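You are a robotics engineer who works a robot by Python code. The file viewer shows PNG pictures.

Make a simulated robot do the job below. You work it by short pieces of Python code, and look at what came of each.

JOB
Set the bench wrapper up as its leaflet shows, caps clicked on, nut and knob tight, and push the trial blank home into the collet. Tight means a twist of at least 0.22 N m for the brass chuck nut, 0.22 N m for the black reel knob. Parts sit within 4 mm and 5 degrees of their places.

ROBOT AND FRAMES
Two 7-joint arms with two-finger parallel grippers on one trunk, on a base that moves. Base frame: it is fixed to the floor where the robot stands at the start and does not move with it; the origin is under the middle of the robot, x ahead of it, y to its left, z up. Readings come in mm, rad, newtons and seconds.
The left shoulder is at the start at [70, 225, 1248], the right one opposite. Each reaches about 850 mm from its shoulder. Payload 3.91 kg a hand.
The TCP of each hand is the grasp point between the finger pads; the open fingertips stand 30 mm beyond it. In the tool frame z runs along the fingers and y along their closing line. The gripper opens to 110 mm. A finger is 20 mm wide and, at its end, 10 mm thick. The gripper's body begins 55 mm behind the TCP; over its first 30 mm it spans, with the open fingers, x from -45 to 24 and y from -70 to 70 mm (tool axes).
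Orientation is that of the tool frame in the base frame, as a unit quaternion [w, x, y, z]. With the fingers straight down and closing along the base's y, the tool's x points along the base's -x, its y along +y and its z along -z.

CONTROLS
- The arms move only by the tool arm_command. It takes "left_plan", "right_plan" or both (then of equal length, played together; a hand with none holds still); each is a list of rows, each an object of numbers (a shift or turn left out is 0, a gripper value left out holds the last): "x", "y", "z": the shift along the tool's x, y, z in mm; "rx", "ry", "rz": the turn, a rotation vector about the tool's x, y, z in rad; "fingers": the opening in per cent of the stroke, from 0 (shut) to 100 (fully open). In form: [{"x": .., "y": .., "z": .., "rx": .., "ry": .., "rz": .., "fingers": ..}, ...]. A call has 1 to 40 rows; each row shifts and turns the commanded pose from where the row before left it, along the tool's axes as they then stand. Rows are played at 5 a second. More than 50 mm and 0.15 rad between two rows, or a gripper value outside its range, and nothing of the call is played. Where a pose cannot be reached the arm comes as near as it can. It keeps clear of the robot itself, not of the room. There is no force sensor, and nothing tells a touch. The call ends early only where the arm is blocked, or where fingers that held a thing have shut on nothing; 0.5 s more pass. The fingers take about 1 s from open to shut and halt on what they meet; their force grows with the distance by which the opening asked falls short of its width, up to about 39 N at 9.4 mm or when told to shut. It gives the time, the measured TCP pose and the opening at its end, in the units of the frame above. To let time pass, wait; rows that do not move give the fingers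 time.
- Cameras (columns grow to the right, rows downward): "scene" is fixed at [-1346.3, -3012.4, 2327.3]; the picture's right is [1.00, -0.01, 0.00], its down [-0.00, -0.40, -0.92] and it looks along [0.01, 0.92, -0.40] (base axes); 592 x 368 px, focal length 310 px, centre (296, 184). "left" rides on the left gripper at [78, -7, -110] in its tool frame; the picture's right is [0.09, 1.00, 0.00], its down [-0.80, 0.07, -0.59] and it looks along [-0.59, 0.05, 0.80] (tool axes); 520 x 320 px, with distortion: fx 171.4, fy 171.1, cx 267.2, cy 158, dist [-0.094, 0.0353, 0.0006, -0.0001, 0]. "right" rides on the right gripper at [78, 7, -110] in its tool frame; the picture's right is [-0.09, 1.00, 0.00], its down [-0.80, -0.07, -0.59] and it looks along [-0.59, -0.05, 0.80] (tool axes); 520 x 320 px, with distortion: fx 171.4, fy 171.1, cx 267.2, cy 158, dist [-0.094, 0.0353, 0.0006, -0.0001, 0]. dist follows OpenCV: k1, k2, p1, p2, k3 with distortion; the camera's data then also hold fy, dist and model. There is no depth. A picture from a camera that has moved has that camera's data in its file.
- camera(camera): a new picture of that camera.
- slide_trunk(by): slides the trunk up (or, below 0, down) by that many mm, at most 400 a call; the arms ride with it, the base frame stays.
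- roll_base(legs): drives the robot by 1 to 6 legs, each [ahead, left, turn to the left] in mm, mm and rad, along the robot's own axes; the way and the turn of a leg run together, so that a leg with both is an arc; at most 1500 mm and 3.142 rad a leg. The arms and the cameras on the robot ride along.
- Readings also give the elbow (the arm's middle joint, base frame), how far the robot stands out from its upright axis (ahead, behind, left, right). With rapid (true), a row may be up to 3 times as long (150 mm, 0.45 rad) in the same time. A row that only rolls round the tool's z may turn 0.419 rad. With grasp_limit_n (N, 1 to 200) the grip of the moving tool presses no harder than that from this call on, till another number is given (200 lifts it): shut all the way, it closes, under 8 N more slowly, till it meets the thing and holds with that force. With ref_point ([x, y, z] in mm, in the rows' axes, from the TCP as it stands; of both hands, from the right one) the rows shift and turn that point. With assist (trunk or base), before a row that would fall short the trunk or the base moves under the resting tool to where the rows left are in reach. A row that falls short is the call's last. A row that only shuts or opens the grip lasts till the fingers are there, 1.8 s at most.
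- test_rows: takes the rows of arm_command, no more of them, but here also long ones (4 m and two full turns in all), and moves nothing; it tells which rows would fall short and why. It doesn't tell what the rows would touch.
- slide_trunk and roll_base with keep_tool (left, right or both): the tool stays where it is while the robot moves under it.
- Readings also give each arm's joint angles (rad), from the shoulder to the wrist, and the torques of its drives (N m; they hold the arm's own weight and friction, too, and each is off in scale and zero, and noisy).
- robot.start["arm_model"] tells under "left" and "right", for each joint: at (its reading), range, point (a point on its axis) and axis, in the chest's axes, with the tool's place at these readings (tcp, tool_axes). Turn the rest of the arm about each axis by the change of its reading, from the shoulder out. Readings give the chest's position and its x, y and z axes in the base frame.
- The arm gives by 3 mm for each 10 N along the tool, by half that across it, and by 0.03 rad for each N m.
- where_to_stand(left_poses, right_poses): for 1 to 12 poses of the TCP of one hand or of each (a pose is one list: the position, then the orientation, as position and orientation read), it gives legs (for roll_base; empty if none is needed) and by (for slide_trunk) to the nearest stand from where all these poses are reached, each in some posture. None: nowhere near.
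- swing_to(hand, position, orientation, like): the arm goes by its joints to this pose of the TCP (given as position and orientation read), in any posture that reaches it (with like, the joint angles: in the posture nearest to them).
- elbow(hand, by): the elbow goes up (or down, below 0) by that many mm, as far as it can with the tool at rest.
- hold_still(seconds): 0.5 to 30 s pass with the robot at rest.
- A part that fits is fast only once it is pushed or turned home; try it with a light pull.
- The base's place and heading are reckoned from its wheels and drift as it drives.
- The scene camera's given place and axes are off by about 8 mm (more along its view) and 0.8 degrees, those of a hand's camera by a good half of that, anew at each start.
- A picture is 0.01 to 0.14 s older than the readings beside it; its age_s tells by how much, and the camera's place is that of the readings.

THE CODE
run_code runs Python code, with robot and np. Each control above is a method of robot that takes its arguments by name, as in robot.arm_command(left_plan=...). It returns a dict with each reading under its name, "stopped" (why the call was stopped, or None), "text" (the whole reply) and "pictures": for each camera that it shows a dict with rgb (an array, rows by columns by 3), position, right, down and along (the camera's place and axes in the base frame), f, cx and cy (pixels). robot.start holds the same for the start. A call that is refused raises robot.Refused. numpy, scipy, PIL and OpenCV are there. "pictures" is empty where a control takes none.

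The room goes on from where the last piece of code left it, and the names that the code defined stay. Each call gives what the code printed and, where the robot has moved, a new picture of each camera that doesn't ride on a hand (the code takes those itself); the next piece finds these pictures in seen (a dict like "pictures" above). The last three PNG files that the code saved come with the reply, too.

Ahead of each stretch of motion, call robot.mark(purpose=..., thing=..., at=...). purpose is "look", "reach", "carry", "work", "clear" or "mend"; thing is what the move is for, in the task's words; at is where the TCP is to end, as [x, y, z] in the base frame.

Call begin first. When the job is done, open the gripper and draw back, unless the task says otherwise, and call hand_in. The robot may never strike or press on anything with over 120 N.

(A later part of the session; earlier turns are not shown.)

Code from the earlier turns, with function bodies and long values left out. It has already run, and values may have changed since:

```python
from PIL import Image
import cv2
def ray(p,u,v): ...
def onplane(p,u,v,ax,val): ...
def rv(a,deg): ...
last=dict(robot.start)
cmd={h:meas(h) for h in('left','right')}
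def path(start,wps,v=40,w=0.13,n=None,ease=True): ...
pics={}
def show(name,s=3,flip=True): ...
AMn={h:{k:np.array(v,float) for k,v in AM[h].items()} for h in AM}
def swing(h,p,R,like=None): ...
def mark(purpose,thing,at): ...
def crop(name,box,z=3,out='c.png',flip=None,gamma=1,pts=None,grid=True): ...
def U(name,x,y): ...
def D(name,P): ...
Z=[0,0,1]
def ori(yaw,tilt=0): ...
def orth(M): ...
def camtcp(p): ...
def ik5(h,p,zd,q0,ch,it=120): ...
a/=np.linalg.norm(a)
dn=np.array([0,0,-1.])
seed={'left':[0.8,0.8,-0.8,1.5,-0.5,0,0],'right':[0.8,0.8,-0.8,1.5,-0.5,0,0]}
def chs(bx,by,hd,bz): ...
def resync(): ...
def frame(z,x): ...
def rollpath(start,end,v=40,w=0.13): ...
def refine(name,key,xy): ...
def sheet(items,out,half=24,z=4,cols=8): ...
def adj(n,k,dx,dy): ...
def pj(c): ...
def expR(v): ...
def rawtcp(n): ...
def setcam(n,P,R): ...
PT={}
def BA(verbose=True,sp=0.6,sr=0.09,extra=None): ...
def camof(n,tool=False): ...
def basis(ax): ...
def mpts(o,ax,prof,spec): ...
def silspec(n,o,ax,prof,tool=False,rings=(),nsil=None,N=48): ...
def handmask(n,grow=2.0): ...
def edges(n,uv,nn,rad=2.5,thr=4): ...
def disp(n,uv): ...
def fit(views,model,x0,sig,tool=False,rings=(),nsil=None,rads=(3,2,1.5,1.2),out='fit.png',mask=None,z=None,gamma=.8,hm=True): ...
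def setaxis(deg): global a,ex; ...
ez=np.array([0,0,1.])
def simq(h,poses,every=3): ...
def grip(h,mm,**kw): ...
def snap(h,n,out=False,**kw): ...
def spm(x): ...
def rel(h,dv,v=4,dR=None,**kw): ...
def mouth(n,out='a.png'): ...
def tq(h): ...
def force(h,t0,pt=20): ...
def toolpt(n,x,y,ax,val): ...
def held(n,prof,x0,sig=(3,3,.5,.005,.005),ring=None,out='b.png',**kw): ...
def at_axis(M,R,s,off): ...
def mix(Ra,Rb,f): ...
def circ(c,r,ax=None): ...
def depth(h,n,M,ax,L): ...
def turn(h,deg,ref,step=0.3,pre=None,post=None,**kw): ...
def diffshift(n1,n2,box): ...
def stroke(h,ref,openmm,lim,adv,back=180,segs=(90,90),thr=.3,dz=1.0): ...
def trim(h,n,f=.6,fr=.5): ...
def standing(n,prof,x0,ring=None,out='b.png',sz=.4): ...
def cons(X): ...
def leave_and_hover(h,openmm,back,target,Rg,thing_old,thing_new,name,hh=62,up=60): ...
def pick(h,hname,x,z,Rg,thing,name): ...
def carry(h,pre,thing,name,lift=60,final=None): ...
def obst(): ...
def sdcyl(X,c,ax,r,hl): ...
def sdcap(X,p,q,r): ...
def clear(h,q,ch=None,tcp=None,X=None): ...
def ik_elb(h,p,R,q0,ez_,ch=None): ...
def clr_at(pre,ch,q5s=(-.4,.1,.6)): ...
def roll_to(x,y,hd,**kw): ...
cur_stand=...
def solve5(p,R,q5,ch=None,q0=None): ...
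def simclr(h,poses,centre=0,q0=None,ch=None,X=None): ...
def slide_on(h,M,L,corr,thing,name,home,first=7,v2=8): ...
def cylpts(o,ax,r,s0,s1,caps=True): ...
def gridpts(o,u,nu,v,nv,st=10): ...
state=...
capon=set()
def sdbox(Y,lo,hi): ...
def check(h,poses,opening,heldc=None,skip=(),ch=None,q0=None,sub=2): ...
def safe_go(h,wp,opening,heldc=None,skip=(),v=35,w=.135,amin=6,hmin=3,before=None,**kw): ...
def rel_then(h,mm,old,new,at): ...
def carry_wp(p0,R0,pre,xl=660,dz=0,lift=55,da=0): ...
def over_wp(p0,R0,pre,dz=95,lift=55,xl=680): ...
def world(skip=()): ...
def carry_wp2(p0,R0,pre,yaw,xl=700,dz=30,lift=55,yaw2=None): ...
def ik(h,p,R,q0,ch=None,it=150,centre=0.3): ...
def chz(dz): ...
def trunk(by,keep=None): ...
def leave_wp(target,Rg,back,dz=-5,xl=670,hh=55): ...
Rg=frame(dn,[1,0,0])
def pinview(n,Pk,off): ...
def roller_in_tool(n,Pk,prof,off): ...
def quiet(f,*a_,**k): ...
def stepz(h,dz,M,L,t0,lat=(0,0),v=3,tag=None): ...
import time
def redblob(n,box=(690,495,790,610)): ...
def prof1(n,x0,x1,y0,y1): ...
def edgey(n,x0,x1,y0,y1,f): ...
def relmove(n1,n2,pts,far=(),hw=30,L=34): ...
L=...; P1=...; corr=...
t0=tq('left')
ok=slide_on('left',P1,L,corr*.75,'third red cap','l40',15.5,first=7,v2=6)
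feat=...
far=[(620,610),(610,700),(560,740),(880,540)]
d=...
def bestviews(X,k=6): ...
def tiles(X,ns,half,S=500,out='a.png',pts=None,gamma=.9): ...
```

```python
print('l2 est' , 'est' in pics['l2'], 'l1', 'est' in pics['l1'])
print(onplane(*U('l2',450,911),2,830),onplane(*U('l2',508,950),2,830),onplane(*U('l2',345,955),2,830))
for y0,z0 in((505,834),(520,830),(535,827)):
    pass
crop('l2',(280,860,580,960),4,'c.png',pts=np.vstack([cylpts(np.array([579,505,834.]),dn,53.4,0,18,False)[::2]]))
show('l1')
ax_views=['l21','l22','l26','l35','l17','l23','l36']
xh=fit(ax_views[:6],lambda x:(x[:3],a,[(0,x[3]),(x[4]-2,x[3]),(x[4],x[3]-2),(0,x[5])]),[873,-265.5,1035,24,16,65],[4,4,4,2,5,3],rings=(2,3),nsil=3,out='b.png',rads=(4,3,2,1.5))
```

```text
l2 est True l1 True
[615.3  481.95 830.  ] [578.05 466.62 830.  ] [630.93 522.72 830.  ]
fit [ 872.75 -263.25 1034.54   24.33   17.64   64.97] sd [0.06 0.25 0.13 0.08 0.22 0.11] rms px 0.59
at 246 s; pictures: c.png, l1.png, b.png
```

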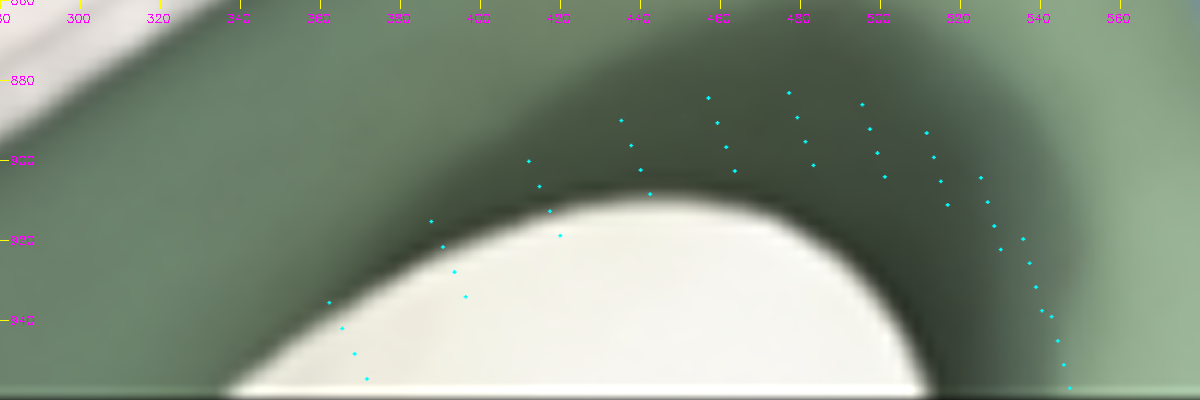

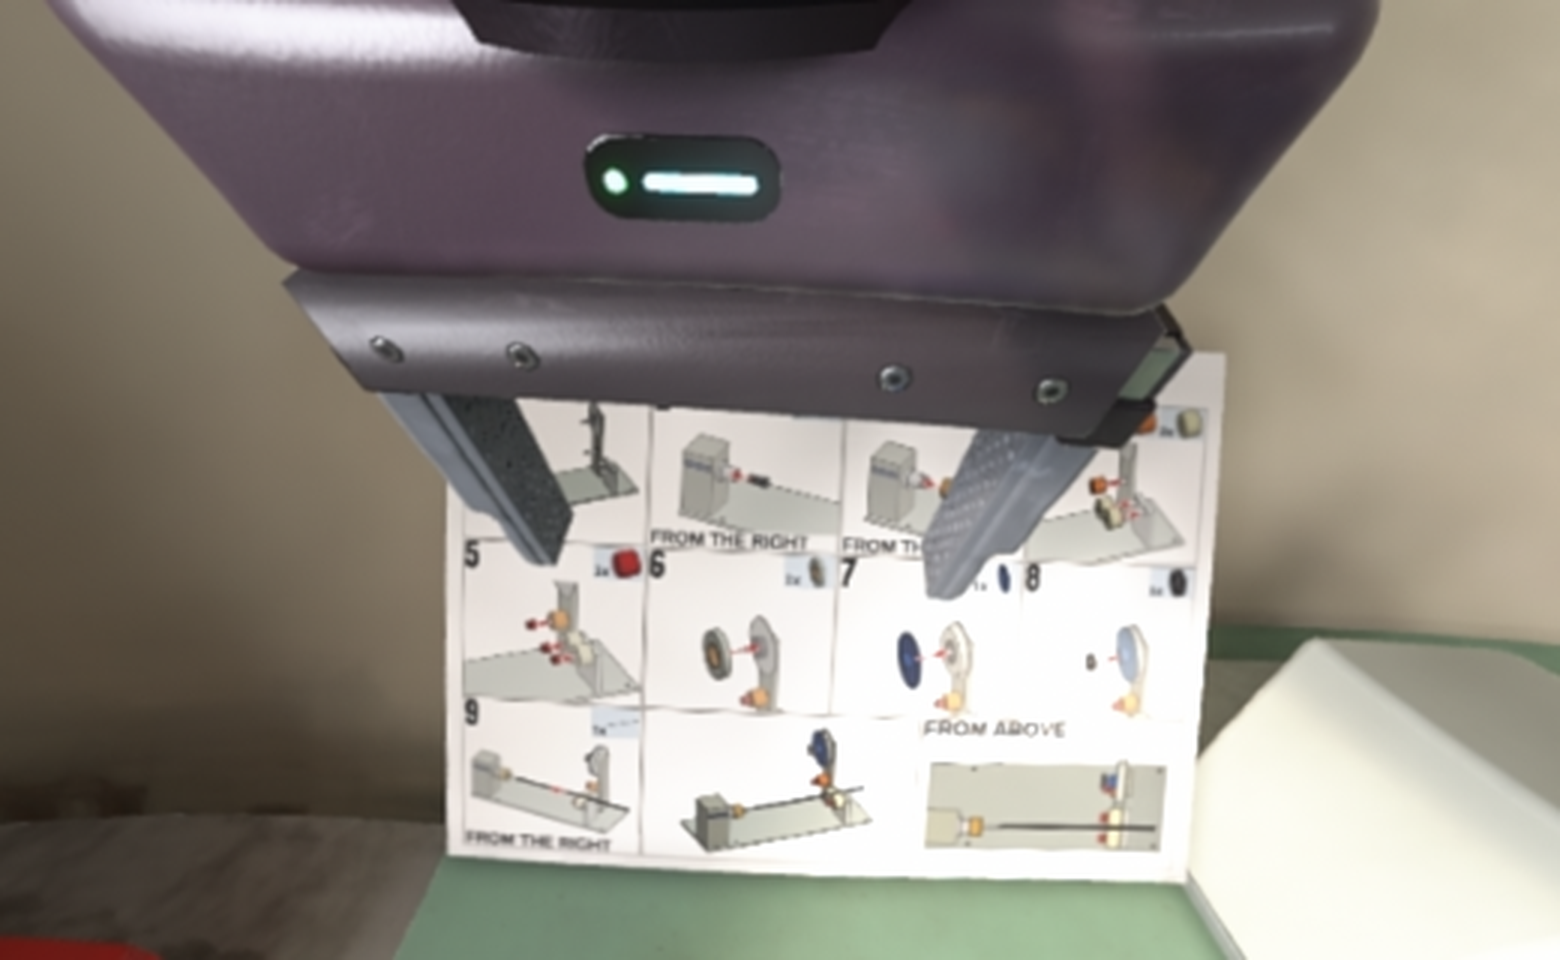

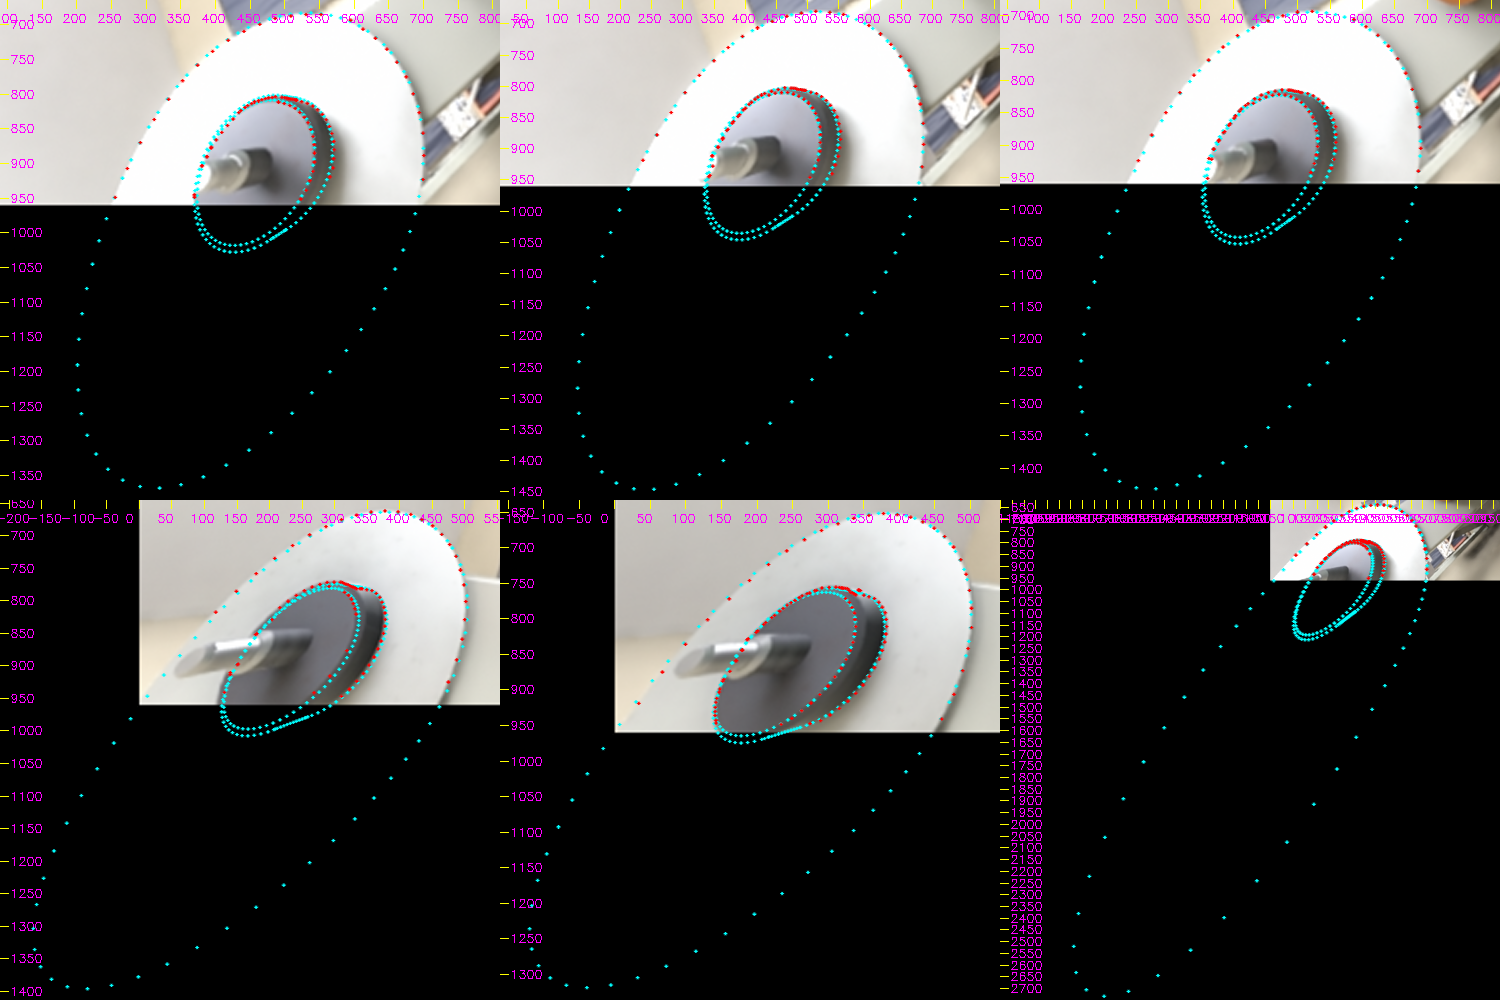

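```python
xr=fit(['r19','r20','r23','l2'],lambda x:(x[:3],dn,[(0,x[3]),(x[4],x[3]),(0,x[5])]),[576,521,830,55,18.5,24.5],[5,5,3,4,4,3],rings=(2,),nsil=2,out='a.png',rads=(2,1.5,1))
xf=fit(['r19','r23','l2','l7'],lambda x:(x[:3],dn,[(0,x[3]-1),(1,x[3]),(x[4],x[3]),(x[4],x[5]),(0,x[6])]),[*PT['flange'],16,20,65,6.5],[5,5,3,2,4,3,1],rings=(3,4),nsil=3,out='c.png',rads=(3,2,1.5,1))
HUB=xh[:3].copy()
xa=fit(['l21','l22','l26','l35','l17'],lambda x:(HUB+x[4]*ex+x[5]*ez,a,[(17.6,x[0]),(x[1]-1.5,x[0]),(x[1],x[0]-1.5),(x[1]+.01,x[2]),(x[3]-1,x[2]),(x[3],x[2]-1)]),[6,42,4,57,0,0],[1,4,1,4,.5,.5],out='b.png',rads=(3,2,1.5,1))
```

```text
fit [575.38 521.1  830.45  55.63  18.44  24.54] sd [0.19 0.48 0.18 0.27 0.3  0.33] rms px 0.25
fit [586.8  352.04 834.2   16.84  19.    65.08   5.87] sd [0.1  0.09 0.11 0.1  0.17 0.13 0.08] rms px 0.36
fit [ 6.02 39.2   3.81 56.28 -0.31  0.57] sd [0.04 0.22 0.05 0.12 0.03 0.07] rms px 0.29
at 246 s; pictures: a.png, c.png, b.png
```

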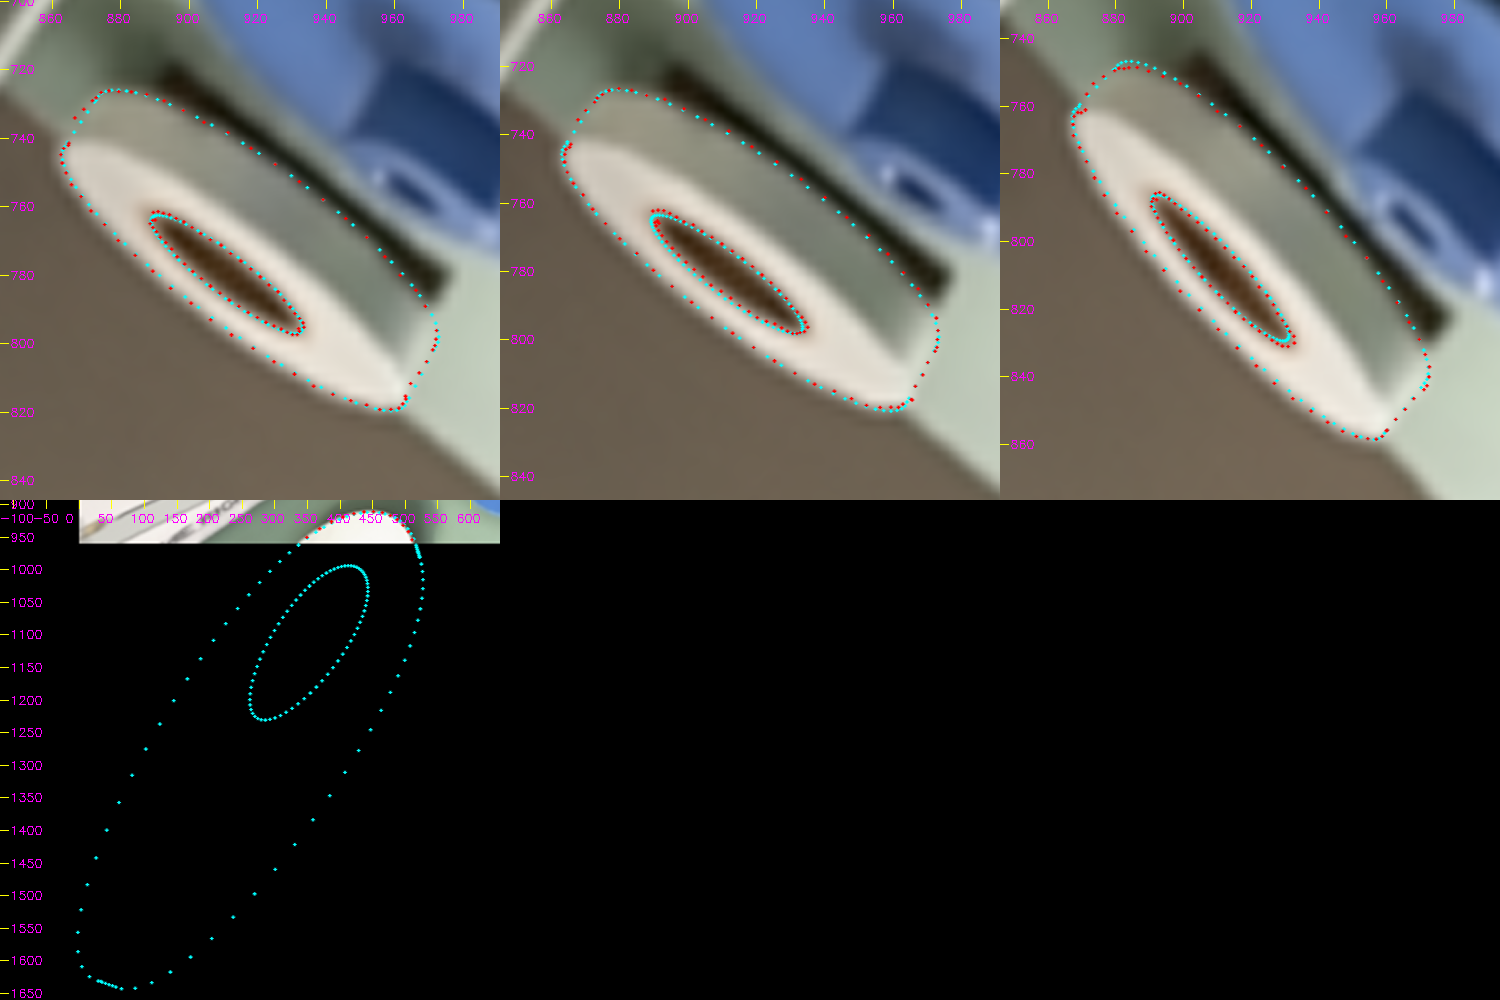

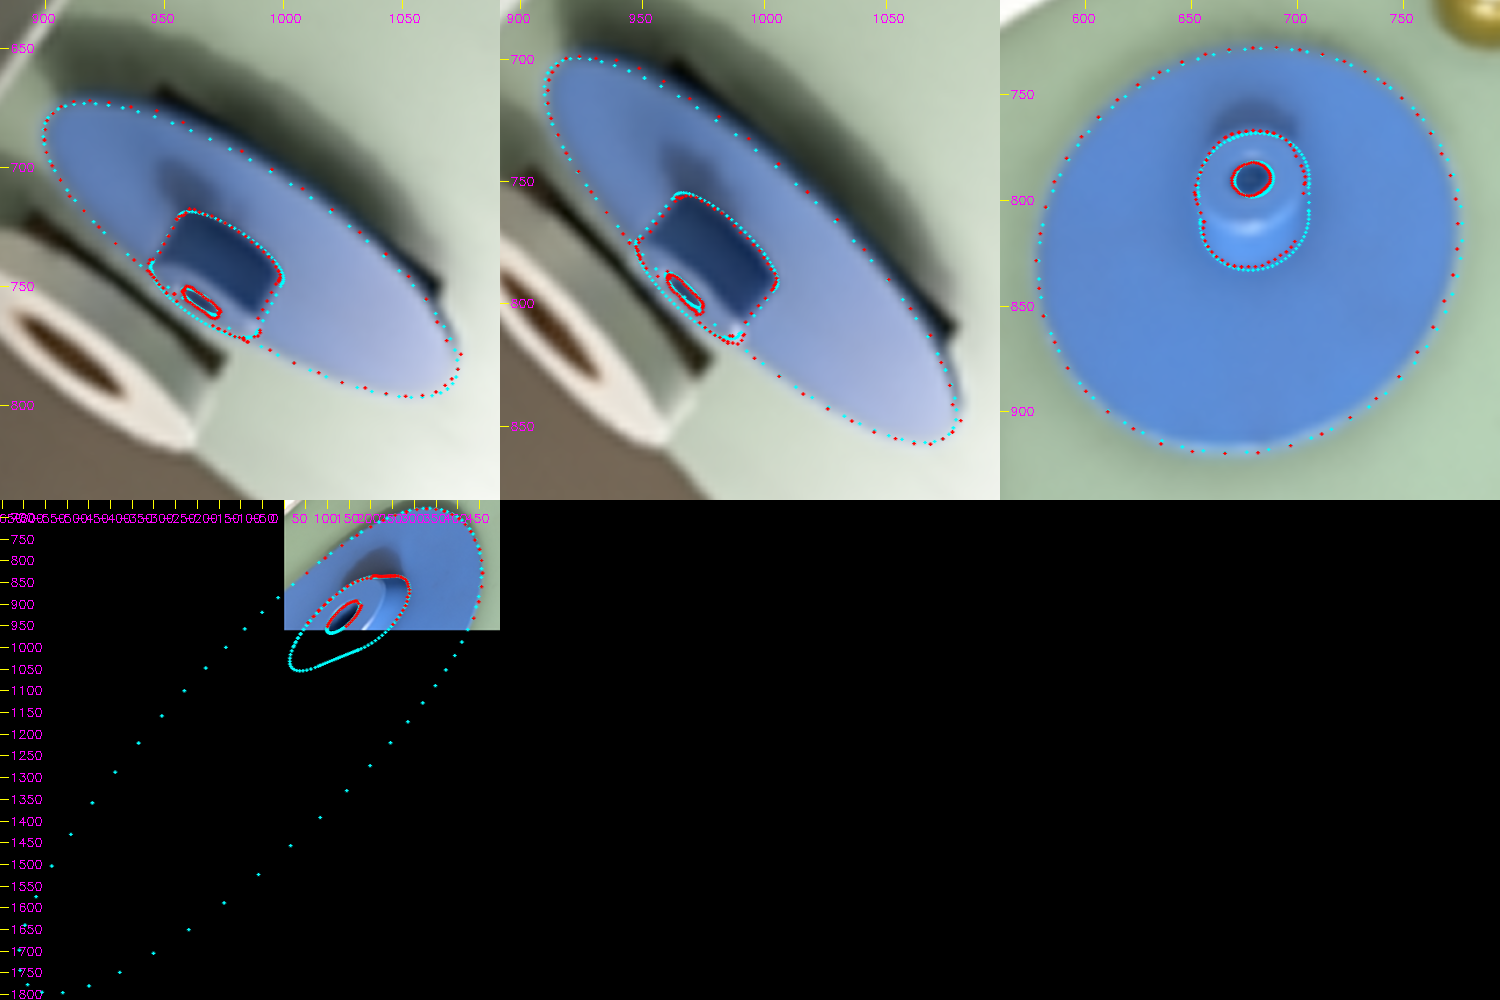

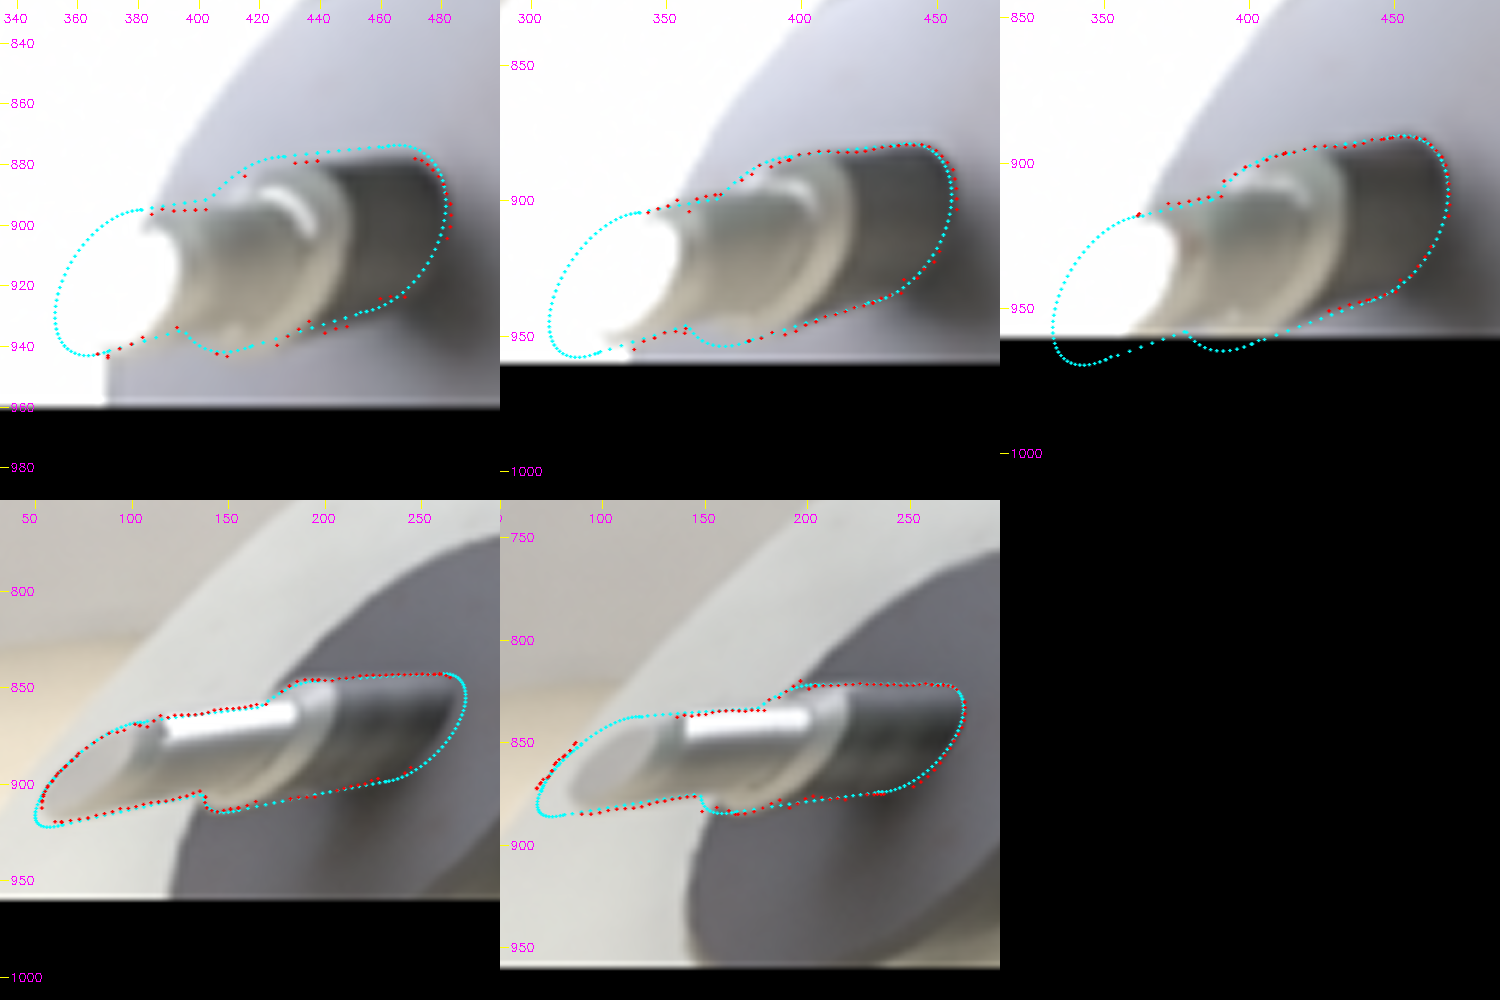

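```python
def tool_on_plane(n,x,y,ax,val):
    P,R=pics[n]['est'];o,r=ray(*U(n,x,y));o=R.T@(o-P);r=R.T@r;return o+r*(val-o[ax])/r[ax]
crop('l33',(780,390,960,610),4.5,'a.png',gamma=.7)
crop('l33',(520,390,700,610),4.5,'b.png',gamma=.7)
for nm,pt in dict(tipin=(816,588),tipout=(850,588),below=(860,547),step=(880,542),mid=(902,480),top=(922,434),topin=(848,425)).items():print(nm,tool_on_plane('l33',*pt,0,10))
for nm,pt in dict(tipin=(661,574),tipout=(630,570),below=(612,526),step=(590,519),top=(540,404),topin=(606,405)).items():print(nm,tool_on_plane('l33',*pt,0,10))
print(pics['l33']['open'], AMn['left']['range'], AMn['right']['range'],seed)
```

```text
tipin [ 10.   -22.59  26.67]
tipout [ 10.   -32.08  24.89]
below [ 10.   -30.99   1.39]
step [ 10.   -35.3   -1.73]
mid [ 10.   -34.86 -26.67]
top [ 10.   -35.31 -40.62]
topin [ 10.   -21.78 -41.53]
tipin [10.   22.5  26.29]
tipout [10.   31.62 25.55]
below [10.   31.31  1.07]
step [10.   36.42 -1.43]
top [ 10.    35.51 -41.68]
topin [ 10.    22.44 -42.49]
43.7 [[-1.15  2.97]
 [-0.4   2.57]
 [-2.57  2.57]
 [ 0.03  2.51]
 [-1.47  1.47]
 [-2.01  2.01]
 [-3.    3.  ]] [[-1.15  2.97]
 [-0.4   2.57]
 [-2.57  2.57]
 [ 0.03  2.51]
 [-1.47  1.47]
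 [-2.01  2.01]
 [-3.    3.  ]] {'left': [0.8, 0.8, -0.8, 1.5, -0.5, 0, 0], 'right': [0.8, 0.8, -0.8, 1.5, -0.5, 0, 0]}
at 246 s; pictures: a.png, b.png
```

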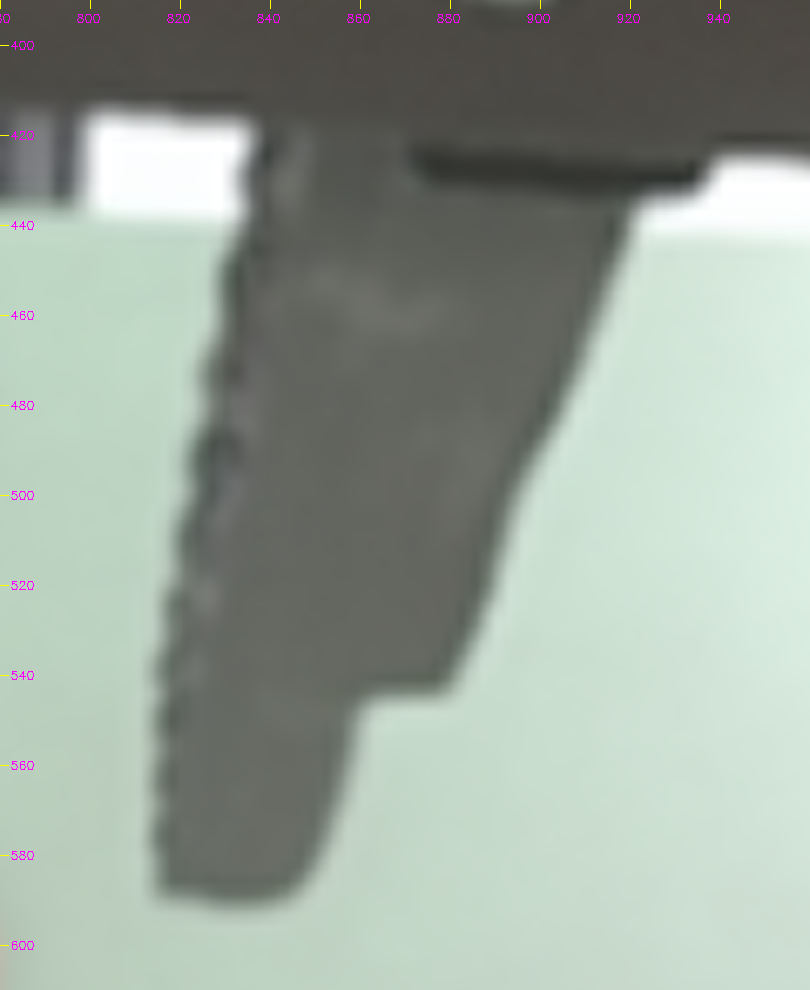

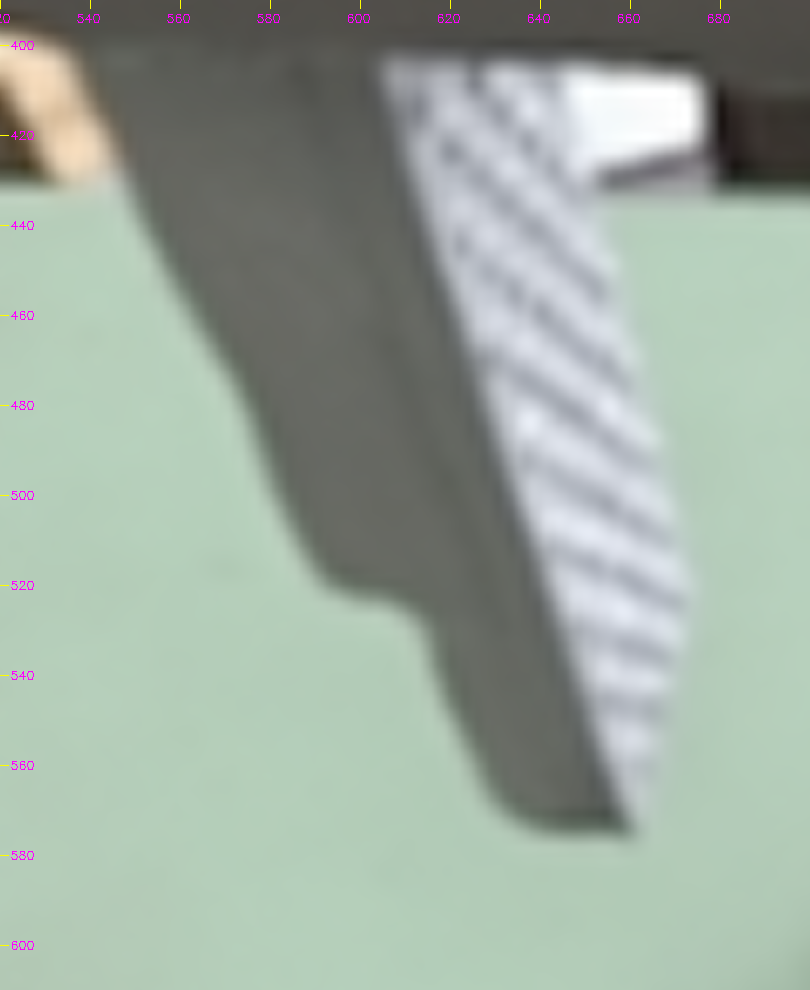

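```python
PT['reel']=xr[:3].copy();PT['flange']=xf[:3].copy();PT['p4']=HUB+55.5*a+.3*ez
targets={'reel':('left',PT['reel']-39*ex+[0,0,20],dn),'reelup':('left',PT['reel']-39*ex+[0,0,100],dn),'flange':('left',PT['flange']+[0,0,13],dn),'knob':('left',PT['knob']+[0,0,14],dn),'knobup':('left',PT['knob']+[0,0,65],dn),
 'hub':('left',HUB+47*a-39*ex,-a),'axle':('left',HUB+52*a,-a),'axle0':('left',HUB+100*a,-a),'nut':('right',PT['mouth']-22*a,a),'nut0':('right',PT['mouth']-55*a,a)}
res=[]
import itertools
tt=time.time()
for bx,by,hd,bz in itertools.product((200,240,280),(-90,-30,30,90),(-25,-12,0),(1200,1280)):
    ch=chs(bx,by,hd,bz);m={}
    for k,(h,p,z) in targets.items():
        m[k]=ik5(h,p,z,seed[h],ch,it=50)[1]
        if m[k]<-.02:break
    res.append((min(m.values()),(bx,by,hd,bz),{k:round(float(v),2) for k,v in m.items()}))
res.sort(key=lambda t:-t[0])
for r_ in res[:16]:print(round(r_[0],2),r_[1],r_[2])
print(time.time()-tt)
```

```text
0.31 (200, 30, -12, 1280) {'reel': 0.69, 'reelup': 0.49, 'flange': 0.4, 'knob': 0.31, 'knobup': 0.33, 'hub': 0.53, 'axle': 0.41, 'axle0': 0.59, 'nut': 0.38, 'nut0': 0.44}
0.3 (240, 90, -12, 1280) {'reel': 0.46, 'reelup': 0.3, 'flange': 0.35, 'knob': 0.32, 'knobup': 0.35, 'hub': 0.44, 'axle': 0.35, 'axle0': 0.53, 'nut': 0.63, 'nut0': 0.68}
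0.3 (280, 30, 0, 1280) {'reel': 0.59, 'reelup': 0.43, 'flange': 0.3, 'knob': 0.31, 'knobup': 0.31, 'hub': 0.39, 'axle': 0.31, 'axle0': 0.46, 'nut': 0.84, 'nut0': 0.82}
0.26 (240, -30, 0, 1280) {'reel': 0.58, 'reelup': 0.51, 'flange': 0.3, 'knob': 0.31, 'knobup': 0.26, 'hub': 0.46, 'axle': 0.36, 'axle0': 0.5, 'nut': 0.7, 'nut0': 0.77}
0.25 (240, 30, -12, 1280) {'reel': 0.6, 'reelup': 0.41, 'flange': 0.42, 'knob': 0.31, 'knobup': 0.25, 'hub': 0.62, 'axle': 0.56, 'axle0': 0.7, 'nut': 0.52, 'nut0': 0.58}
0.24 (200, -90, 0, 1280) {'reel': 0.38, 'reelup': 0.24, 'flange': 0.28, 'knob': 0.27, 'knobup': 0.27, 'hub': 0.5, 'axle': 0.24, 'axle0': 0.47, 'nut': 0.43, 'nut0': 0.52}
0.23 (240, 90, -25, 1280) {'reel': 0.44, 'reelup': 0.23, 'flange': 0.27, 'knob': 0.31, 'knobup': 0.27, 'hub': 0.77, 'axle': 0.74, 'axle0': 0.88, 'nut': 0.25, 'nut0': 0.29}
0.22 (280, 90, -12, 1280) {'reel': 0.38, 'reelup': 0.22, 'flange': 0.28, 'knob': 0.31, 'knobup': 0.34, 'hub': 0.51, 'axle': 0.46, 'axle0': 0.61, 'nut': 0.73, 'nut0': 0.71}
0.2 (200, -30, -12, 1280) {'reel': 0.71, 'reelup': 0.5, 'flange': 0.52, 'knob': 0.27, 'knobup': 0.22, 'hub': 0.7, 'axle': 0.62, 'axle0': 0.75, 'nut': 0.2, 'nut0': 0.3}
0.2 (280, 30, -12, 1280) {'reel': 0.53, 'reelup': 0.33, 'flange': 0.32, 'knob': 0.3, 'knobup': 0.2, 'hub': 0.68, 'axle': 0.64, 'axle0': 0.77, 'nut': 0.64, 'nut0': 0.7}
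0.18 (280, 90, -25, 1280) {'reel': 0.4, 'reelup': 0.2, 'flange': 0.18, 'knob': 0.31, 'knobup': 0.23, 'hub': 0.81, 'axle': 0.8, 'axle0': 0.93, 'nut': 0.41, 'nut0': 0.45}
0.18 (280, -30, 0, 1280) {'reel': 0.75, 'reelup': 0.57, 'flange': 0.39, 'knob': 0.3, 'knobup': 0.18, 'hub': 0.56, 'axle': 0.49, 'axle0': 0.62, 'nut': 0.78, 'nut0': 0.85}
0.17 (240, -90, 0, 1280) {'reel': 0.54, 'reelup': 0.5, 'flange': 0.36, 'knob': 0.26, 'knobup': 0.17, 'hub': 0.62, 'axle': 0.53, 'axle0': 0.65, 'nut': 0.54, 'nut0': 0.63}
0.16 (200, 30, -12, 1200) {'reel': 0.49, 'reelup': 0.34, 'flange': 0.24, 'knob': 0.26, 'knobup': 0.16, 'hub': 0.61, 'axle': 0.54, 'axle0': 0.68, 'nut': 0.53, 'nut0': 0.59}
0.15 (240, 90, -12, 1200) {'reel': 0.3, 'reelup': 0.21, 'flange': 0.15, 'knob': 0.34, 'knobup': 0.24, 'hub': 0.51, 'axle': 0.45, 'axle0': 0.61, 'nut': 0.71, 'nut0': 0.69}
0.14 (240, -30, -12, 1280) {'reel': 0.64, 'reelup': 0.42, 'flange': 0.5, 'knob': 0.27, 'knobup': 0.14, 'hub': 0.78, 'axle': 0.72, 'axle0': 0.85, 'nut': 0.38, 'nut0': 0.45}
3.2842016220092773
at 246 s; pictures: none, as the robot has not moved
```

```python
Ru=frame(-a,ez);Rd=frame(dn,-a)
C=(240,30,-10);chC=chs(*C,1293)
bx,by,h0=last['robot x, y, heading'];dth=C[2]-np.degrees(h0)
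def carried(p,R,f):
    # pose of a hand that rides with the base over the share f of the arc
    t=np.radians(dth);Rz=rv(Z,dth*f);d=np.array([C[0]-bx,C[1]-by]);A=np.eye(2)-rv(Z,dth)[:2,:2];cen=np.array([bx,by])+np.linalg.solve(A,d);cen=np.r_[cen,0]
    return cen+Rz@(p-cen),Rz@R
hov=PT['reel']-39*ex;hov[2]=930
p_pre,R_pre=carried(hov,Rd,-1);print('pre',p_pre,R_pre[:,0])
state['cap1']='on';capon.add('p1')
p,R=cmd['left'];w1=p+17*a;wl=w1-ex*55+8*ez;mid=(wl+p_pre)/2+[-25,0,25]
wp=[(w1,R),(wl,R),(mid,mix(R,R_pre,.5)),(p_pre,R_pre)]
poses=path(cmd['left'],wp,35,.14);print(len(poses));check('left',poses,44,skip=('w1',))
cl,Q=simclr('left',poses);print(Q[::3])
for h in('left','right'):
    W=world();X=np.vstack(list(W.values()));names=np.concatenate([[k]*len(v) for k,v in W.items()]);o=[]
    for f in np.linspace(0,1,11):
        p,R=carried(*((p_pre,R_pre) if h=='left' else cmd['right']),f);Y=(X-p)@R
        d=np.min([sdbox(Y,[-12,-45,-55],[12,45,30]),sdbox(Y,[-45,-57,-235],[40,57,-55]),sdbox(Y,[20,-28,-145],[110,28,-92])],0);o.append((np.round(p),round(d.min()),str(names[d.argmin()])))
    print(h,*o,sep='\n  ')
print([np.round(carried(np.array([bx,by,0.]),np.eye(3),f)[0][:2]) for f in np.linspace(0,1,6)])
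# then from the reel to the hub
g=hov.copy();g[2]=850;pre=(HUB+95*a-39*ex,Ru)
wp2=[(g,Rd),(hov,Rd),(np.array([600,200,1030.]),mix(Rd,Ru,.4)),(np.array([790,-90,1037.]),Ru),pre,(HUB+47*a-39*ex,Ru)]
poses2=path((hov,Rd),wp2,35,.12);check('left',poses2,31,ch=chC,q0=Q[-1],skip=('reel','disc'));cl,Q2=simclr('left',poses2,0,Q[-1],chC);print(Q2[::3])
```

```text
pre [612.18  29.45 930.  ] [-0.36 -0.93  0.  ]
20
  check: arm 11.0 @ 11 12.0 @ 11 of 40 {'finger': (9.0, 'cp1', 0), 'body': (25.3, 'blank', 5), 'cam': (57.5, 'plate', 1)} q end [ 0.34  2.08 -1.21  2.04 -0.65  0.12 -2.78] margin 0.30
[[ 0.18  1.06 -1.19  0.91  1.21  1.15  0.16]
 [ 0.28  1.31 -1.51  1.25  1.16  1.06 -0.16]
 [ 0.7   1.59 -1.75  1.48  0.3   1.23 -1.04]
 [ 0.57  1.71 -1.36  1.58 -0.68  1.09 -1.97]
 [ 0.47  1.81 -1.18  1.68 -0.91  0.82 -2.34]
 [ 0.43  1.92 -1.15  1.83 -0.88  0.51 -2.55]
 [ 0.4   2.05 -1.22  2.01 -0.72  0.17 -2.75]]
left
  (array([612.,  29., 930.]), 62, 'blank')
  (array([614.,  79., 930.]), 35, 'head')
  (array([614., 129., 930.]), 14, 'head')
  (array([612., 179., 930.]), 14, 'head')
  (array([607., 229., 930.]), 20, 'head')
  (array([601., 278., 930.]), 34, 'head')
  (array([592., 327., 930.]), 66, 'flange')
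  (array([581., 376., 930.]), 66, 'flange')
  (array([568., 424., 930.]), 78, 'reel')
  (array([553., 472., 930.]), 70, 'reel')
  (array([536., 519., 930.]), 70, 'reel')
right
  (array([ 248., -778., 1125.]), 585, 'blank')
  (array([ 285., -743., 1125.]), 543, 'blank')
  (array([ 321., -706., 1125.]), 501, 'blank')
  (array([ 355., -668., 1125.]), 460, 'blank')
  (array([ 387., -629., 1125.]), 418, 'blank')
  (array([ 418., -588., 1125.]), 378, 'blank')
  (array([ 447., -546., 1125.]), 341, 'blank')
  (array([ 474., -503., 1125.]), 309, 'blank')
  (array([ 499., -459., 1125.]), 282, 'blank')
  (array([ 523., -413., 1125.]), 264, 'bracket')
  (array([ 544., -367., 1125.]), 230, 'w1')
[array([ 138., -290.]), array([ 170., -230.]), array([ 196., -168.]), array([ 216., -103.]), array([231., -37.]), array([240.,  30.])]
  check: arm 25.0 @ 49 25.0 @ 49 of 60 {'finger': (-0.8, 'p4', 59), 'body': (46.5, 'p4', 59), 'cam': (85.5, 'p4', 59)} q end [ 0.92  0.16 -1.1   0.93 -0.4   0.58 -2.45] margin 0.13
[[ 0.38  2.02 -1.27  2.   -0.66  0.09 -2.81]
 [ 0.37  1.96 -1.29  1.95 -0.63  0.05 -2.82]
 [ 0.44  2.08 -1.19  2.13 -0.72  0.18 -2.71]
 [ 0.52  2.04 -1.08  2.26 -0.77  0.27 -2.54]
 [ 0.59  1.92 -0.98  2.35 -0.77  0.31 -2.33]
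 [ 0.63  1.68 -0.91  2.34 -0.75  0.3  -2.18]
 [ 0.62  1.34 -0.91  2.13 -0.66  0.3  -2.2 ]
 [ 0.64  0.99 -0.94  1.86 -0.55  0.36 -2.29]
 [ 0.69  0.64 -0.98  1.49 -0.44  0.52 -2.39]
 [ 0.85  0.32 -1.06  1.1  -0.42  0.57 -2.44]]
at 246 s; pictures: none, as the robot has not moved
```

```python
Rl=frame(-a,-ez);Rd=frame(dn,a)
hov=PT['reel']-52*ex;hov[2]=945
p_pre,R_pre=carried(hov,Rd,-1);print('pre',p_pre,R_pre[:,0])
p,R=cmd['left'];w1=p+17*a;wl=w1-ex*60+8*ez;mid=(wl+p_pre)/2+[-30,0,25]
wp=[(w1,R),(wl,R),(mid,mix(mix(R,Rg,.5),mix(R,R_pre,.5),.6)),(p_pre,R_pre)]
poses=path(cmd['left'],wp,35,.14);print(len(poses));ca,chd=check('left',poses,60,skip=('w1',))
cl,Q=simclr('left',poses);print(Q[::3])
W=world();X=np.vstack(list(W.values()));o=[]
for f in np.linspace(0,1,21):
    p,R=carried(p_pre,R_pre,f);Y=(X-p)@R
    o.append(np.min([sdbox(Y,[-12,-45,-55],[12,45,30]),sdbox(Y,[-45,-57,-235],[40,57,-55]),sdbox(Y,[20,-28,-145],[110,28,-92])]))
print(np.round(o))
g=PT['reel']-39*ex;g[2]=850;pre=(HUB+95*a-39*ex,Rl)
wp2=[(g,Rd),(g+[0,0,70],Rd),(np.array([590,200,1050.]),mix(Rd,Rl,.4)),(np.array([770,-90,1060.]),Rl),pre,(HUB+47*a-39*ex,Rl)]
poses2=path((hov,Rd),wp2,35,.12);check('left',poses2,31,ch=chC,q0=Q[-1],skip=('reel','disc','p4'));cl,Q2=simclr('left',poses2,0,Q[-1],chC);print(Q2[::3])
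```

```text
pre [600.06  34.15 945.  ] [0.36 0.93 0.  ]
17
  check: arm 17.0 @ 2 20.0 @ 2 of 34 {'finger': (17.0, 'cp1', 0), 'body': (19.8, 'blank', 5), 'cam': (45.6, 'head', 11)} q end [-0.07  2.27 -1.08  2.11 -0.32  0.19  0.5 ] margin 0.26
[[ 0.18  1.06 -1.19  0.91  1.21  1.15  0.16]
 [ 0.26  1.46 -1.57  1.49  1.05  0.82 -0.17]
 [ 0.25  1.88 -1.58  1.9   0.63  0.61 -0.32]
 [ 0.18  2.14 -1.5   2.1   0.35  0.41 -0.21]
 [ 0.13  2.24 -1.35  2.16  0.05  0.24  0.08]
 [ 0.03  2.25 -1.14  2.12 -0.31  0.18  0.42]]
[69. 64. 47. 33. 32. 32. 32. 33. 39. 45. 51. 65. 81. 81. 81. 83. 92. 85. 85. 85. 85.]
  check: arm 46.0 @ 49 44.0 @ 49 of 60 {'finger': (26.4, 'post', 59), 'body': (84.5, 'wall', 59), 'cam': (9.1, 'head', 45)} q end [ 0.85  0.09 -0.85  0.86 -0.66  0.5   0.44] margin 0.07
[[-0.02  2.18 -1.09  2.06 -0.38  0.16  0.46]
 [-0.09  1.99 -1.03  1.94 -0.41  0.09  0.43]
 [ 0.02  2.19 -1.    2.14 -0.42  0.22  0.54]
 [ 0.12  2.22 -0.89  2.3  -0.45  0.32  0.7 ]
 [ 0.2   2.16 -0.74  2.41 -0.46  0.39  0.9 ]
 [ 0.16  1.92 -0.5   2.42 -0.5   0.37  1.08]
 [ 0.18  1.19 -0.31  2.19 -0.92  0.24  0.92]
 [ 0.36  0.82 -0.5   1.91 -0.86  0.24  0.76]
 [ 0.5   0.5  -0.62  1.54 -0.74  0.38  0.58]
 [ 0.76  0.23 -0.78  1.05 -0.71  0.47  0.45]]
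at 246 s; pictures: none, as the robot has not moved
```

```python
ok=safe_go('left',wp,52,skip=('w1',),w=.14,before=rel_then('left',52,'third red cap','tape reel',g))
if ok:
    snap('left','l41');snap('right','r40')
    roll_to(*C);cur_stand+=1
    snap('left','l42',out=True);snap('right','r41',out=True)
```

```text
check: arm 17.0 @ 2 20.0 @ 2 of 34 {'finger': (13.0, 'cp1', 0), 'body': (19.8, 'blank', 5), 'cam': (45.6, 'head', 11)} q end [-0.07  2.27 -1.08  2.11 -0.32  0.19  0.5 ] margin 0.26
left pos [ 720.2 -202.1  897.5] err [-1.43 -0.11  0.94] rot err deg [ 0.15  0.25 -0.07] open 51.6 stopped None t 247.0
   q [ 0.24  1.08 -1.27  0.97  1.16  1.09  0.1 ] tq [ 7.43 12.73  5.1   0.02  1.79 -0.09  0.06]
left pos [597.9  36.3 946.4] err [-2.16  2.15  1.4 ] rot err deg [ 0.16 -0.03  0.04] open 51.6 stopped None t 250.9
   q [-0.1   2.29 -1.08  2.11 -0.27  0.2   0.5 ] tq [ 4.14 12.54  2.32 -1.61 -0.03 -0.09 -0.01]
l41 tcp [598.09  36.56 946.35] off [-1.98  2.4   1.35] [0.13 0.03 0.01]
r40 tcp [ 249.71 -778.19 1124.27] off [ 1.91 -0.49 -0.53] [-0.03  0.09  0.01]
time_s: 253.3
left_position: [519.6, 515.8, 948.2]
left_orientation: [-0.002, 0.685, 0.729, 0.0]
left_opening: 51.6
left_joint angles: [-0.101, 2.293, -1.08, 2.115, -0.271, 0.197, 0.504]
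left_joint torques: [3.88, 12.21, 1.69, -2.15, 0.08, 0.05, 0.0]
left_elbow: [409.9, 469.3, 1477.4]
right_position: [546.4, -369.4, 1124.4]
right_orientation: [-0.423, 0.724, 0.188, 0.511]
right_opening: 63.4
right_joint angles: [0.949, 1.963, -1.614, 2.016, 0.328, 1.054, -1.447]
right_joint torques: [3.72, 11.61, 8.05, 0.84, 1.43, 0.27, -0.11]
right_elbow: [144.3, -471.2, 1348.0]
trunk travel left (down, up): [-788.0, 152.0]
robot x, y, heading: [238.0, 33.9, -0.169]
stands out: [423.0, 265.0, 625.0, 570.0]
chest position: [238.3, 27.4, 1294.0]
chest axes: [[0.986, -0.1669, -0.0018], [0.1669, 0.986, 0.0022], [0.0014, -0.0025, 1.0]]
l42 tcp [519.59 515.68 948.13] off [-0.01 -0.12 -0.07] [-0.03 -0.04 -0.01]
r41 tcp [ 546.41 -369.4  1124.33] off [ 0.01  0.   -0.07] [0.03 0.06 0.04]
at 253 s; pictures: scene, l42.png, r41.png
```

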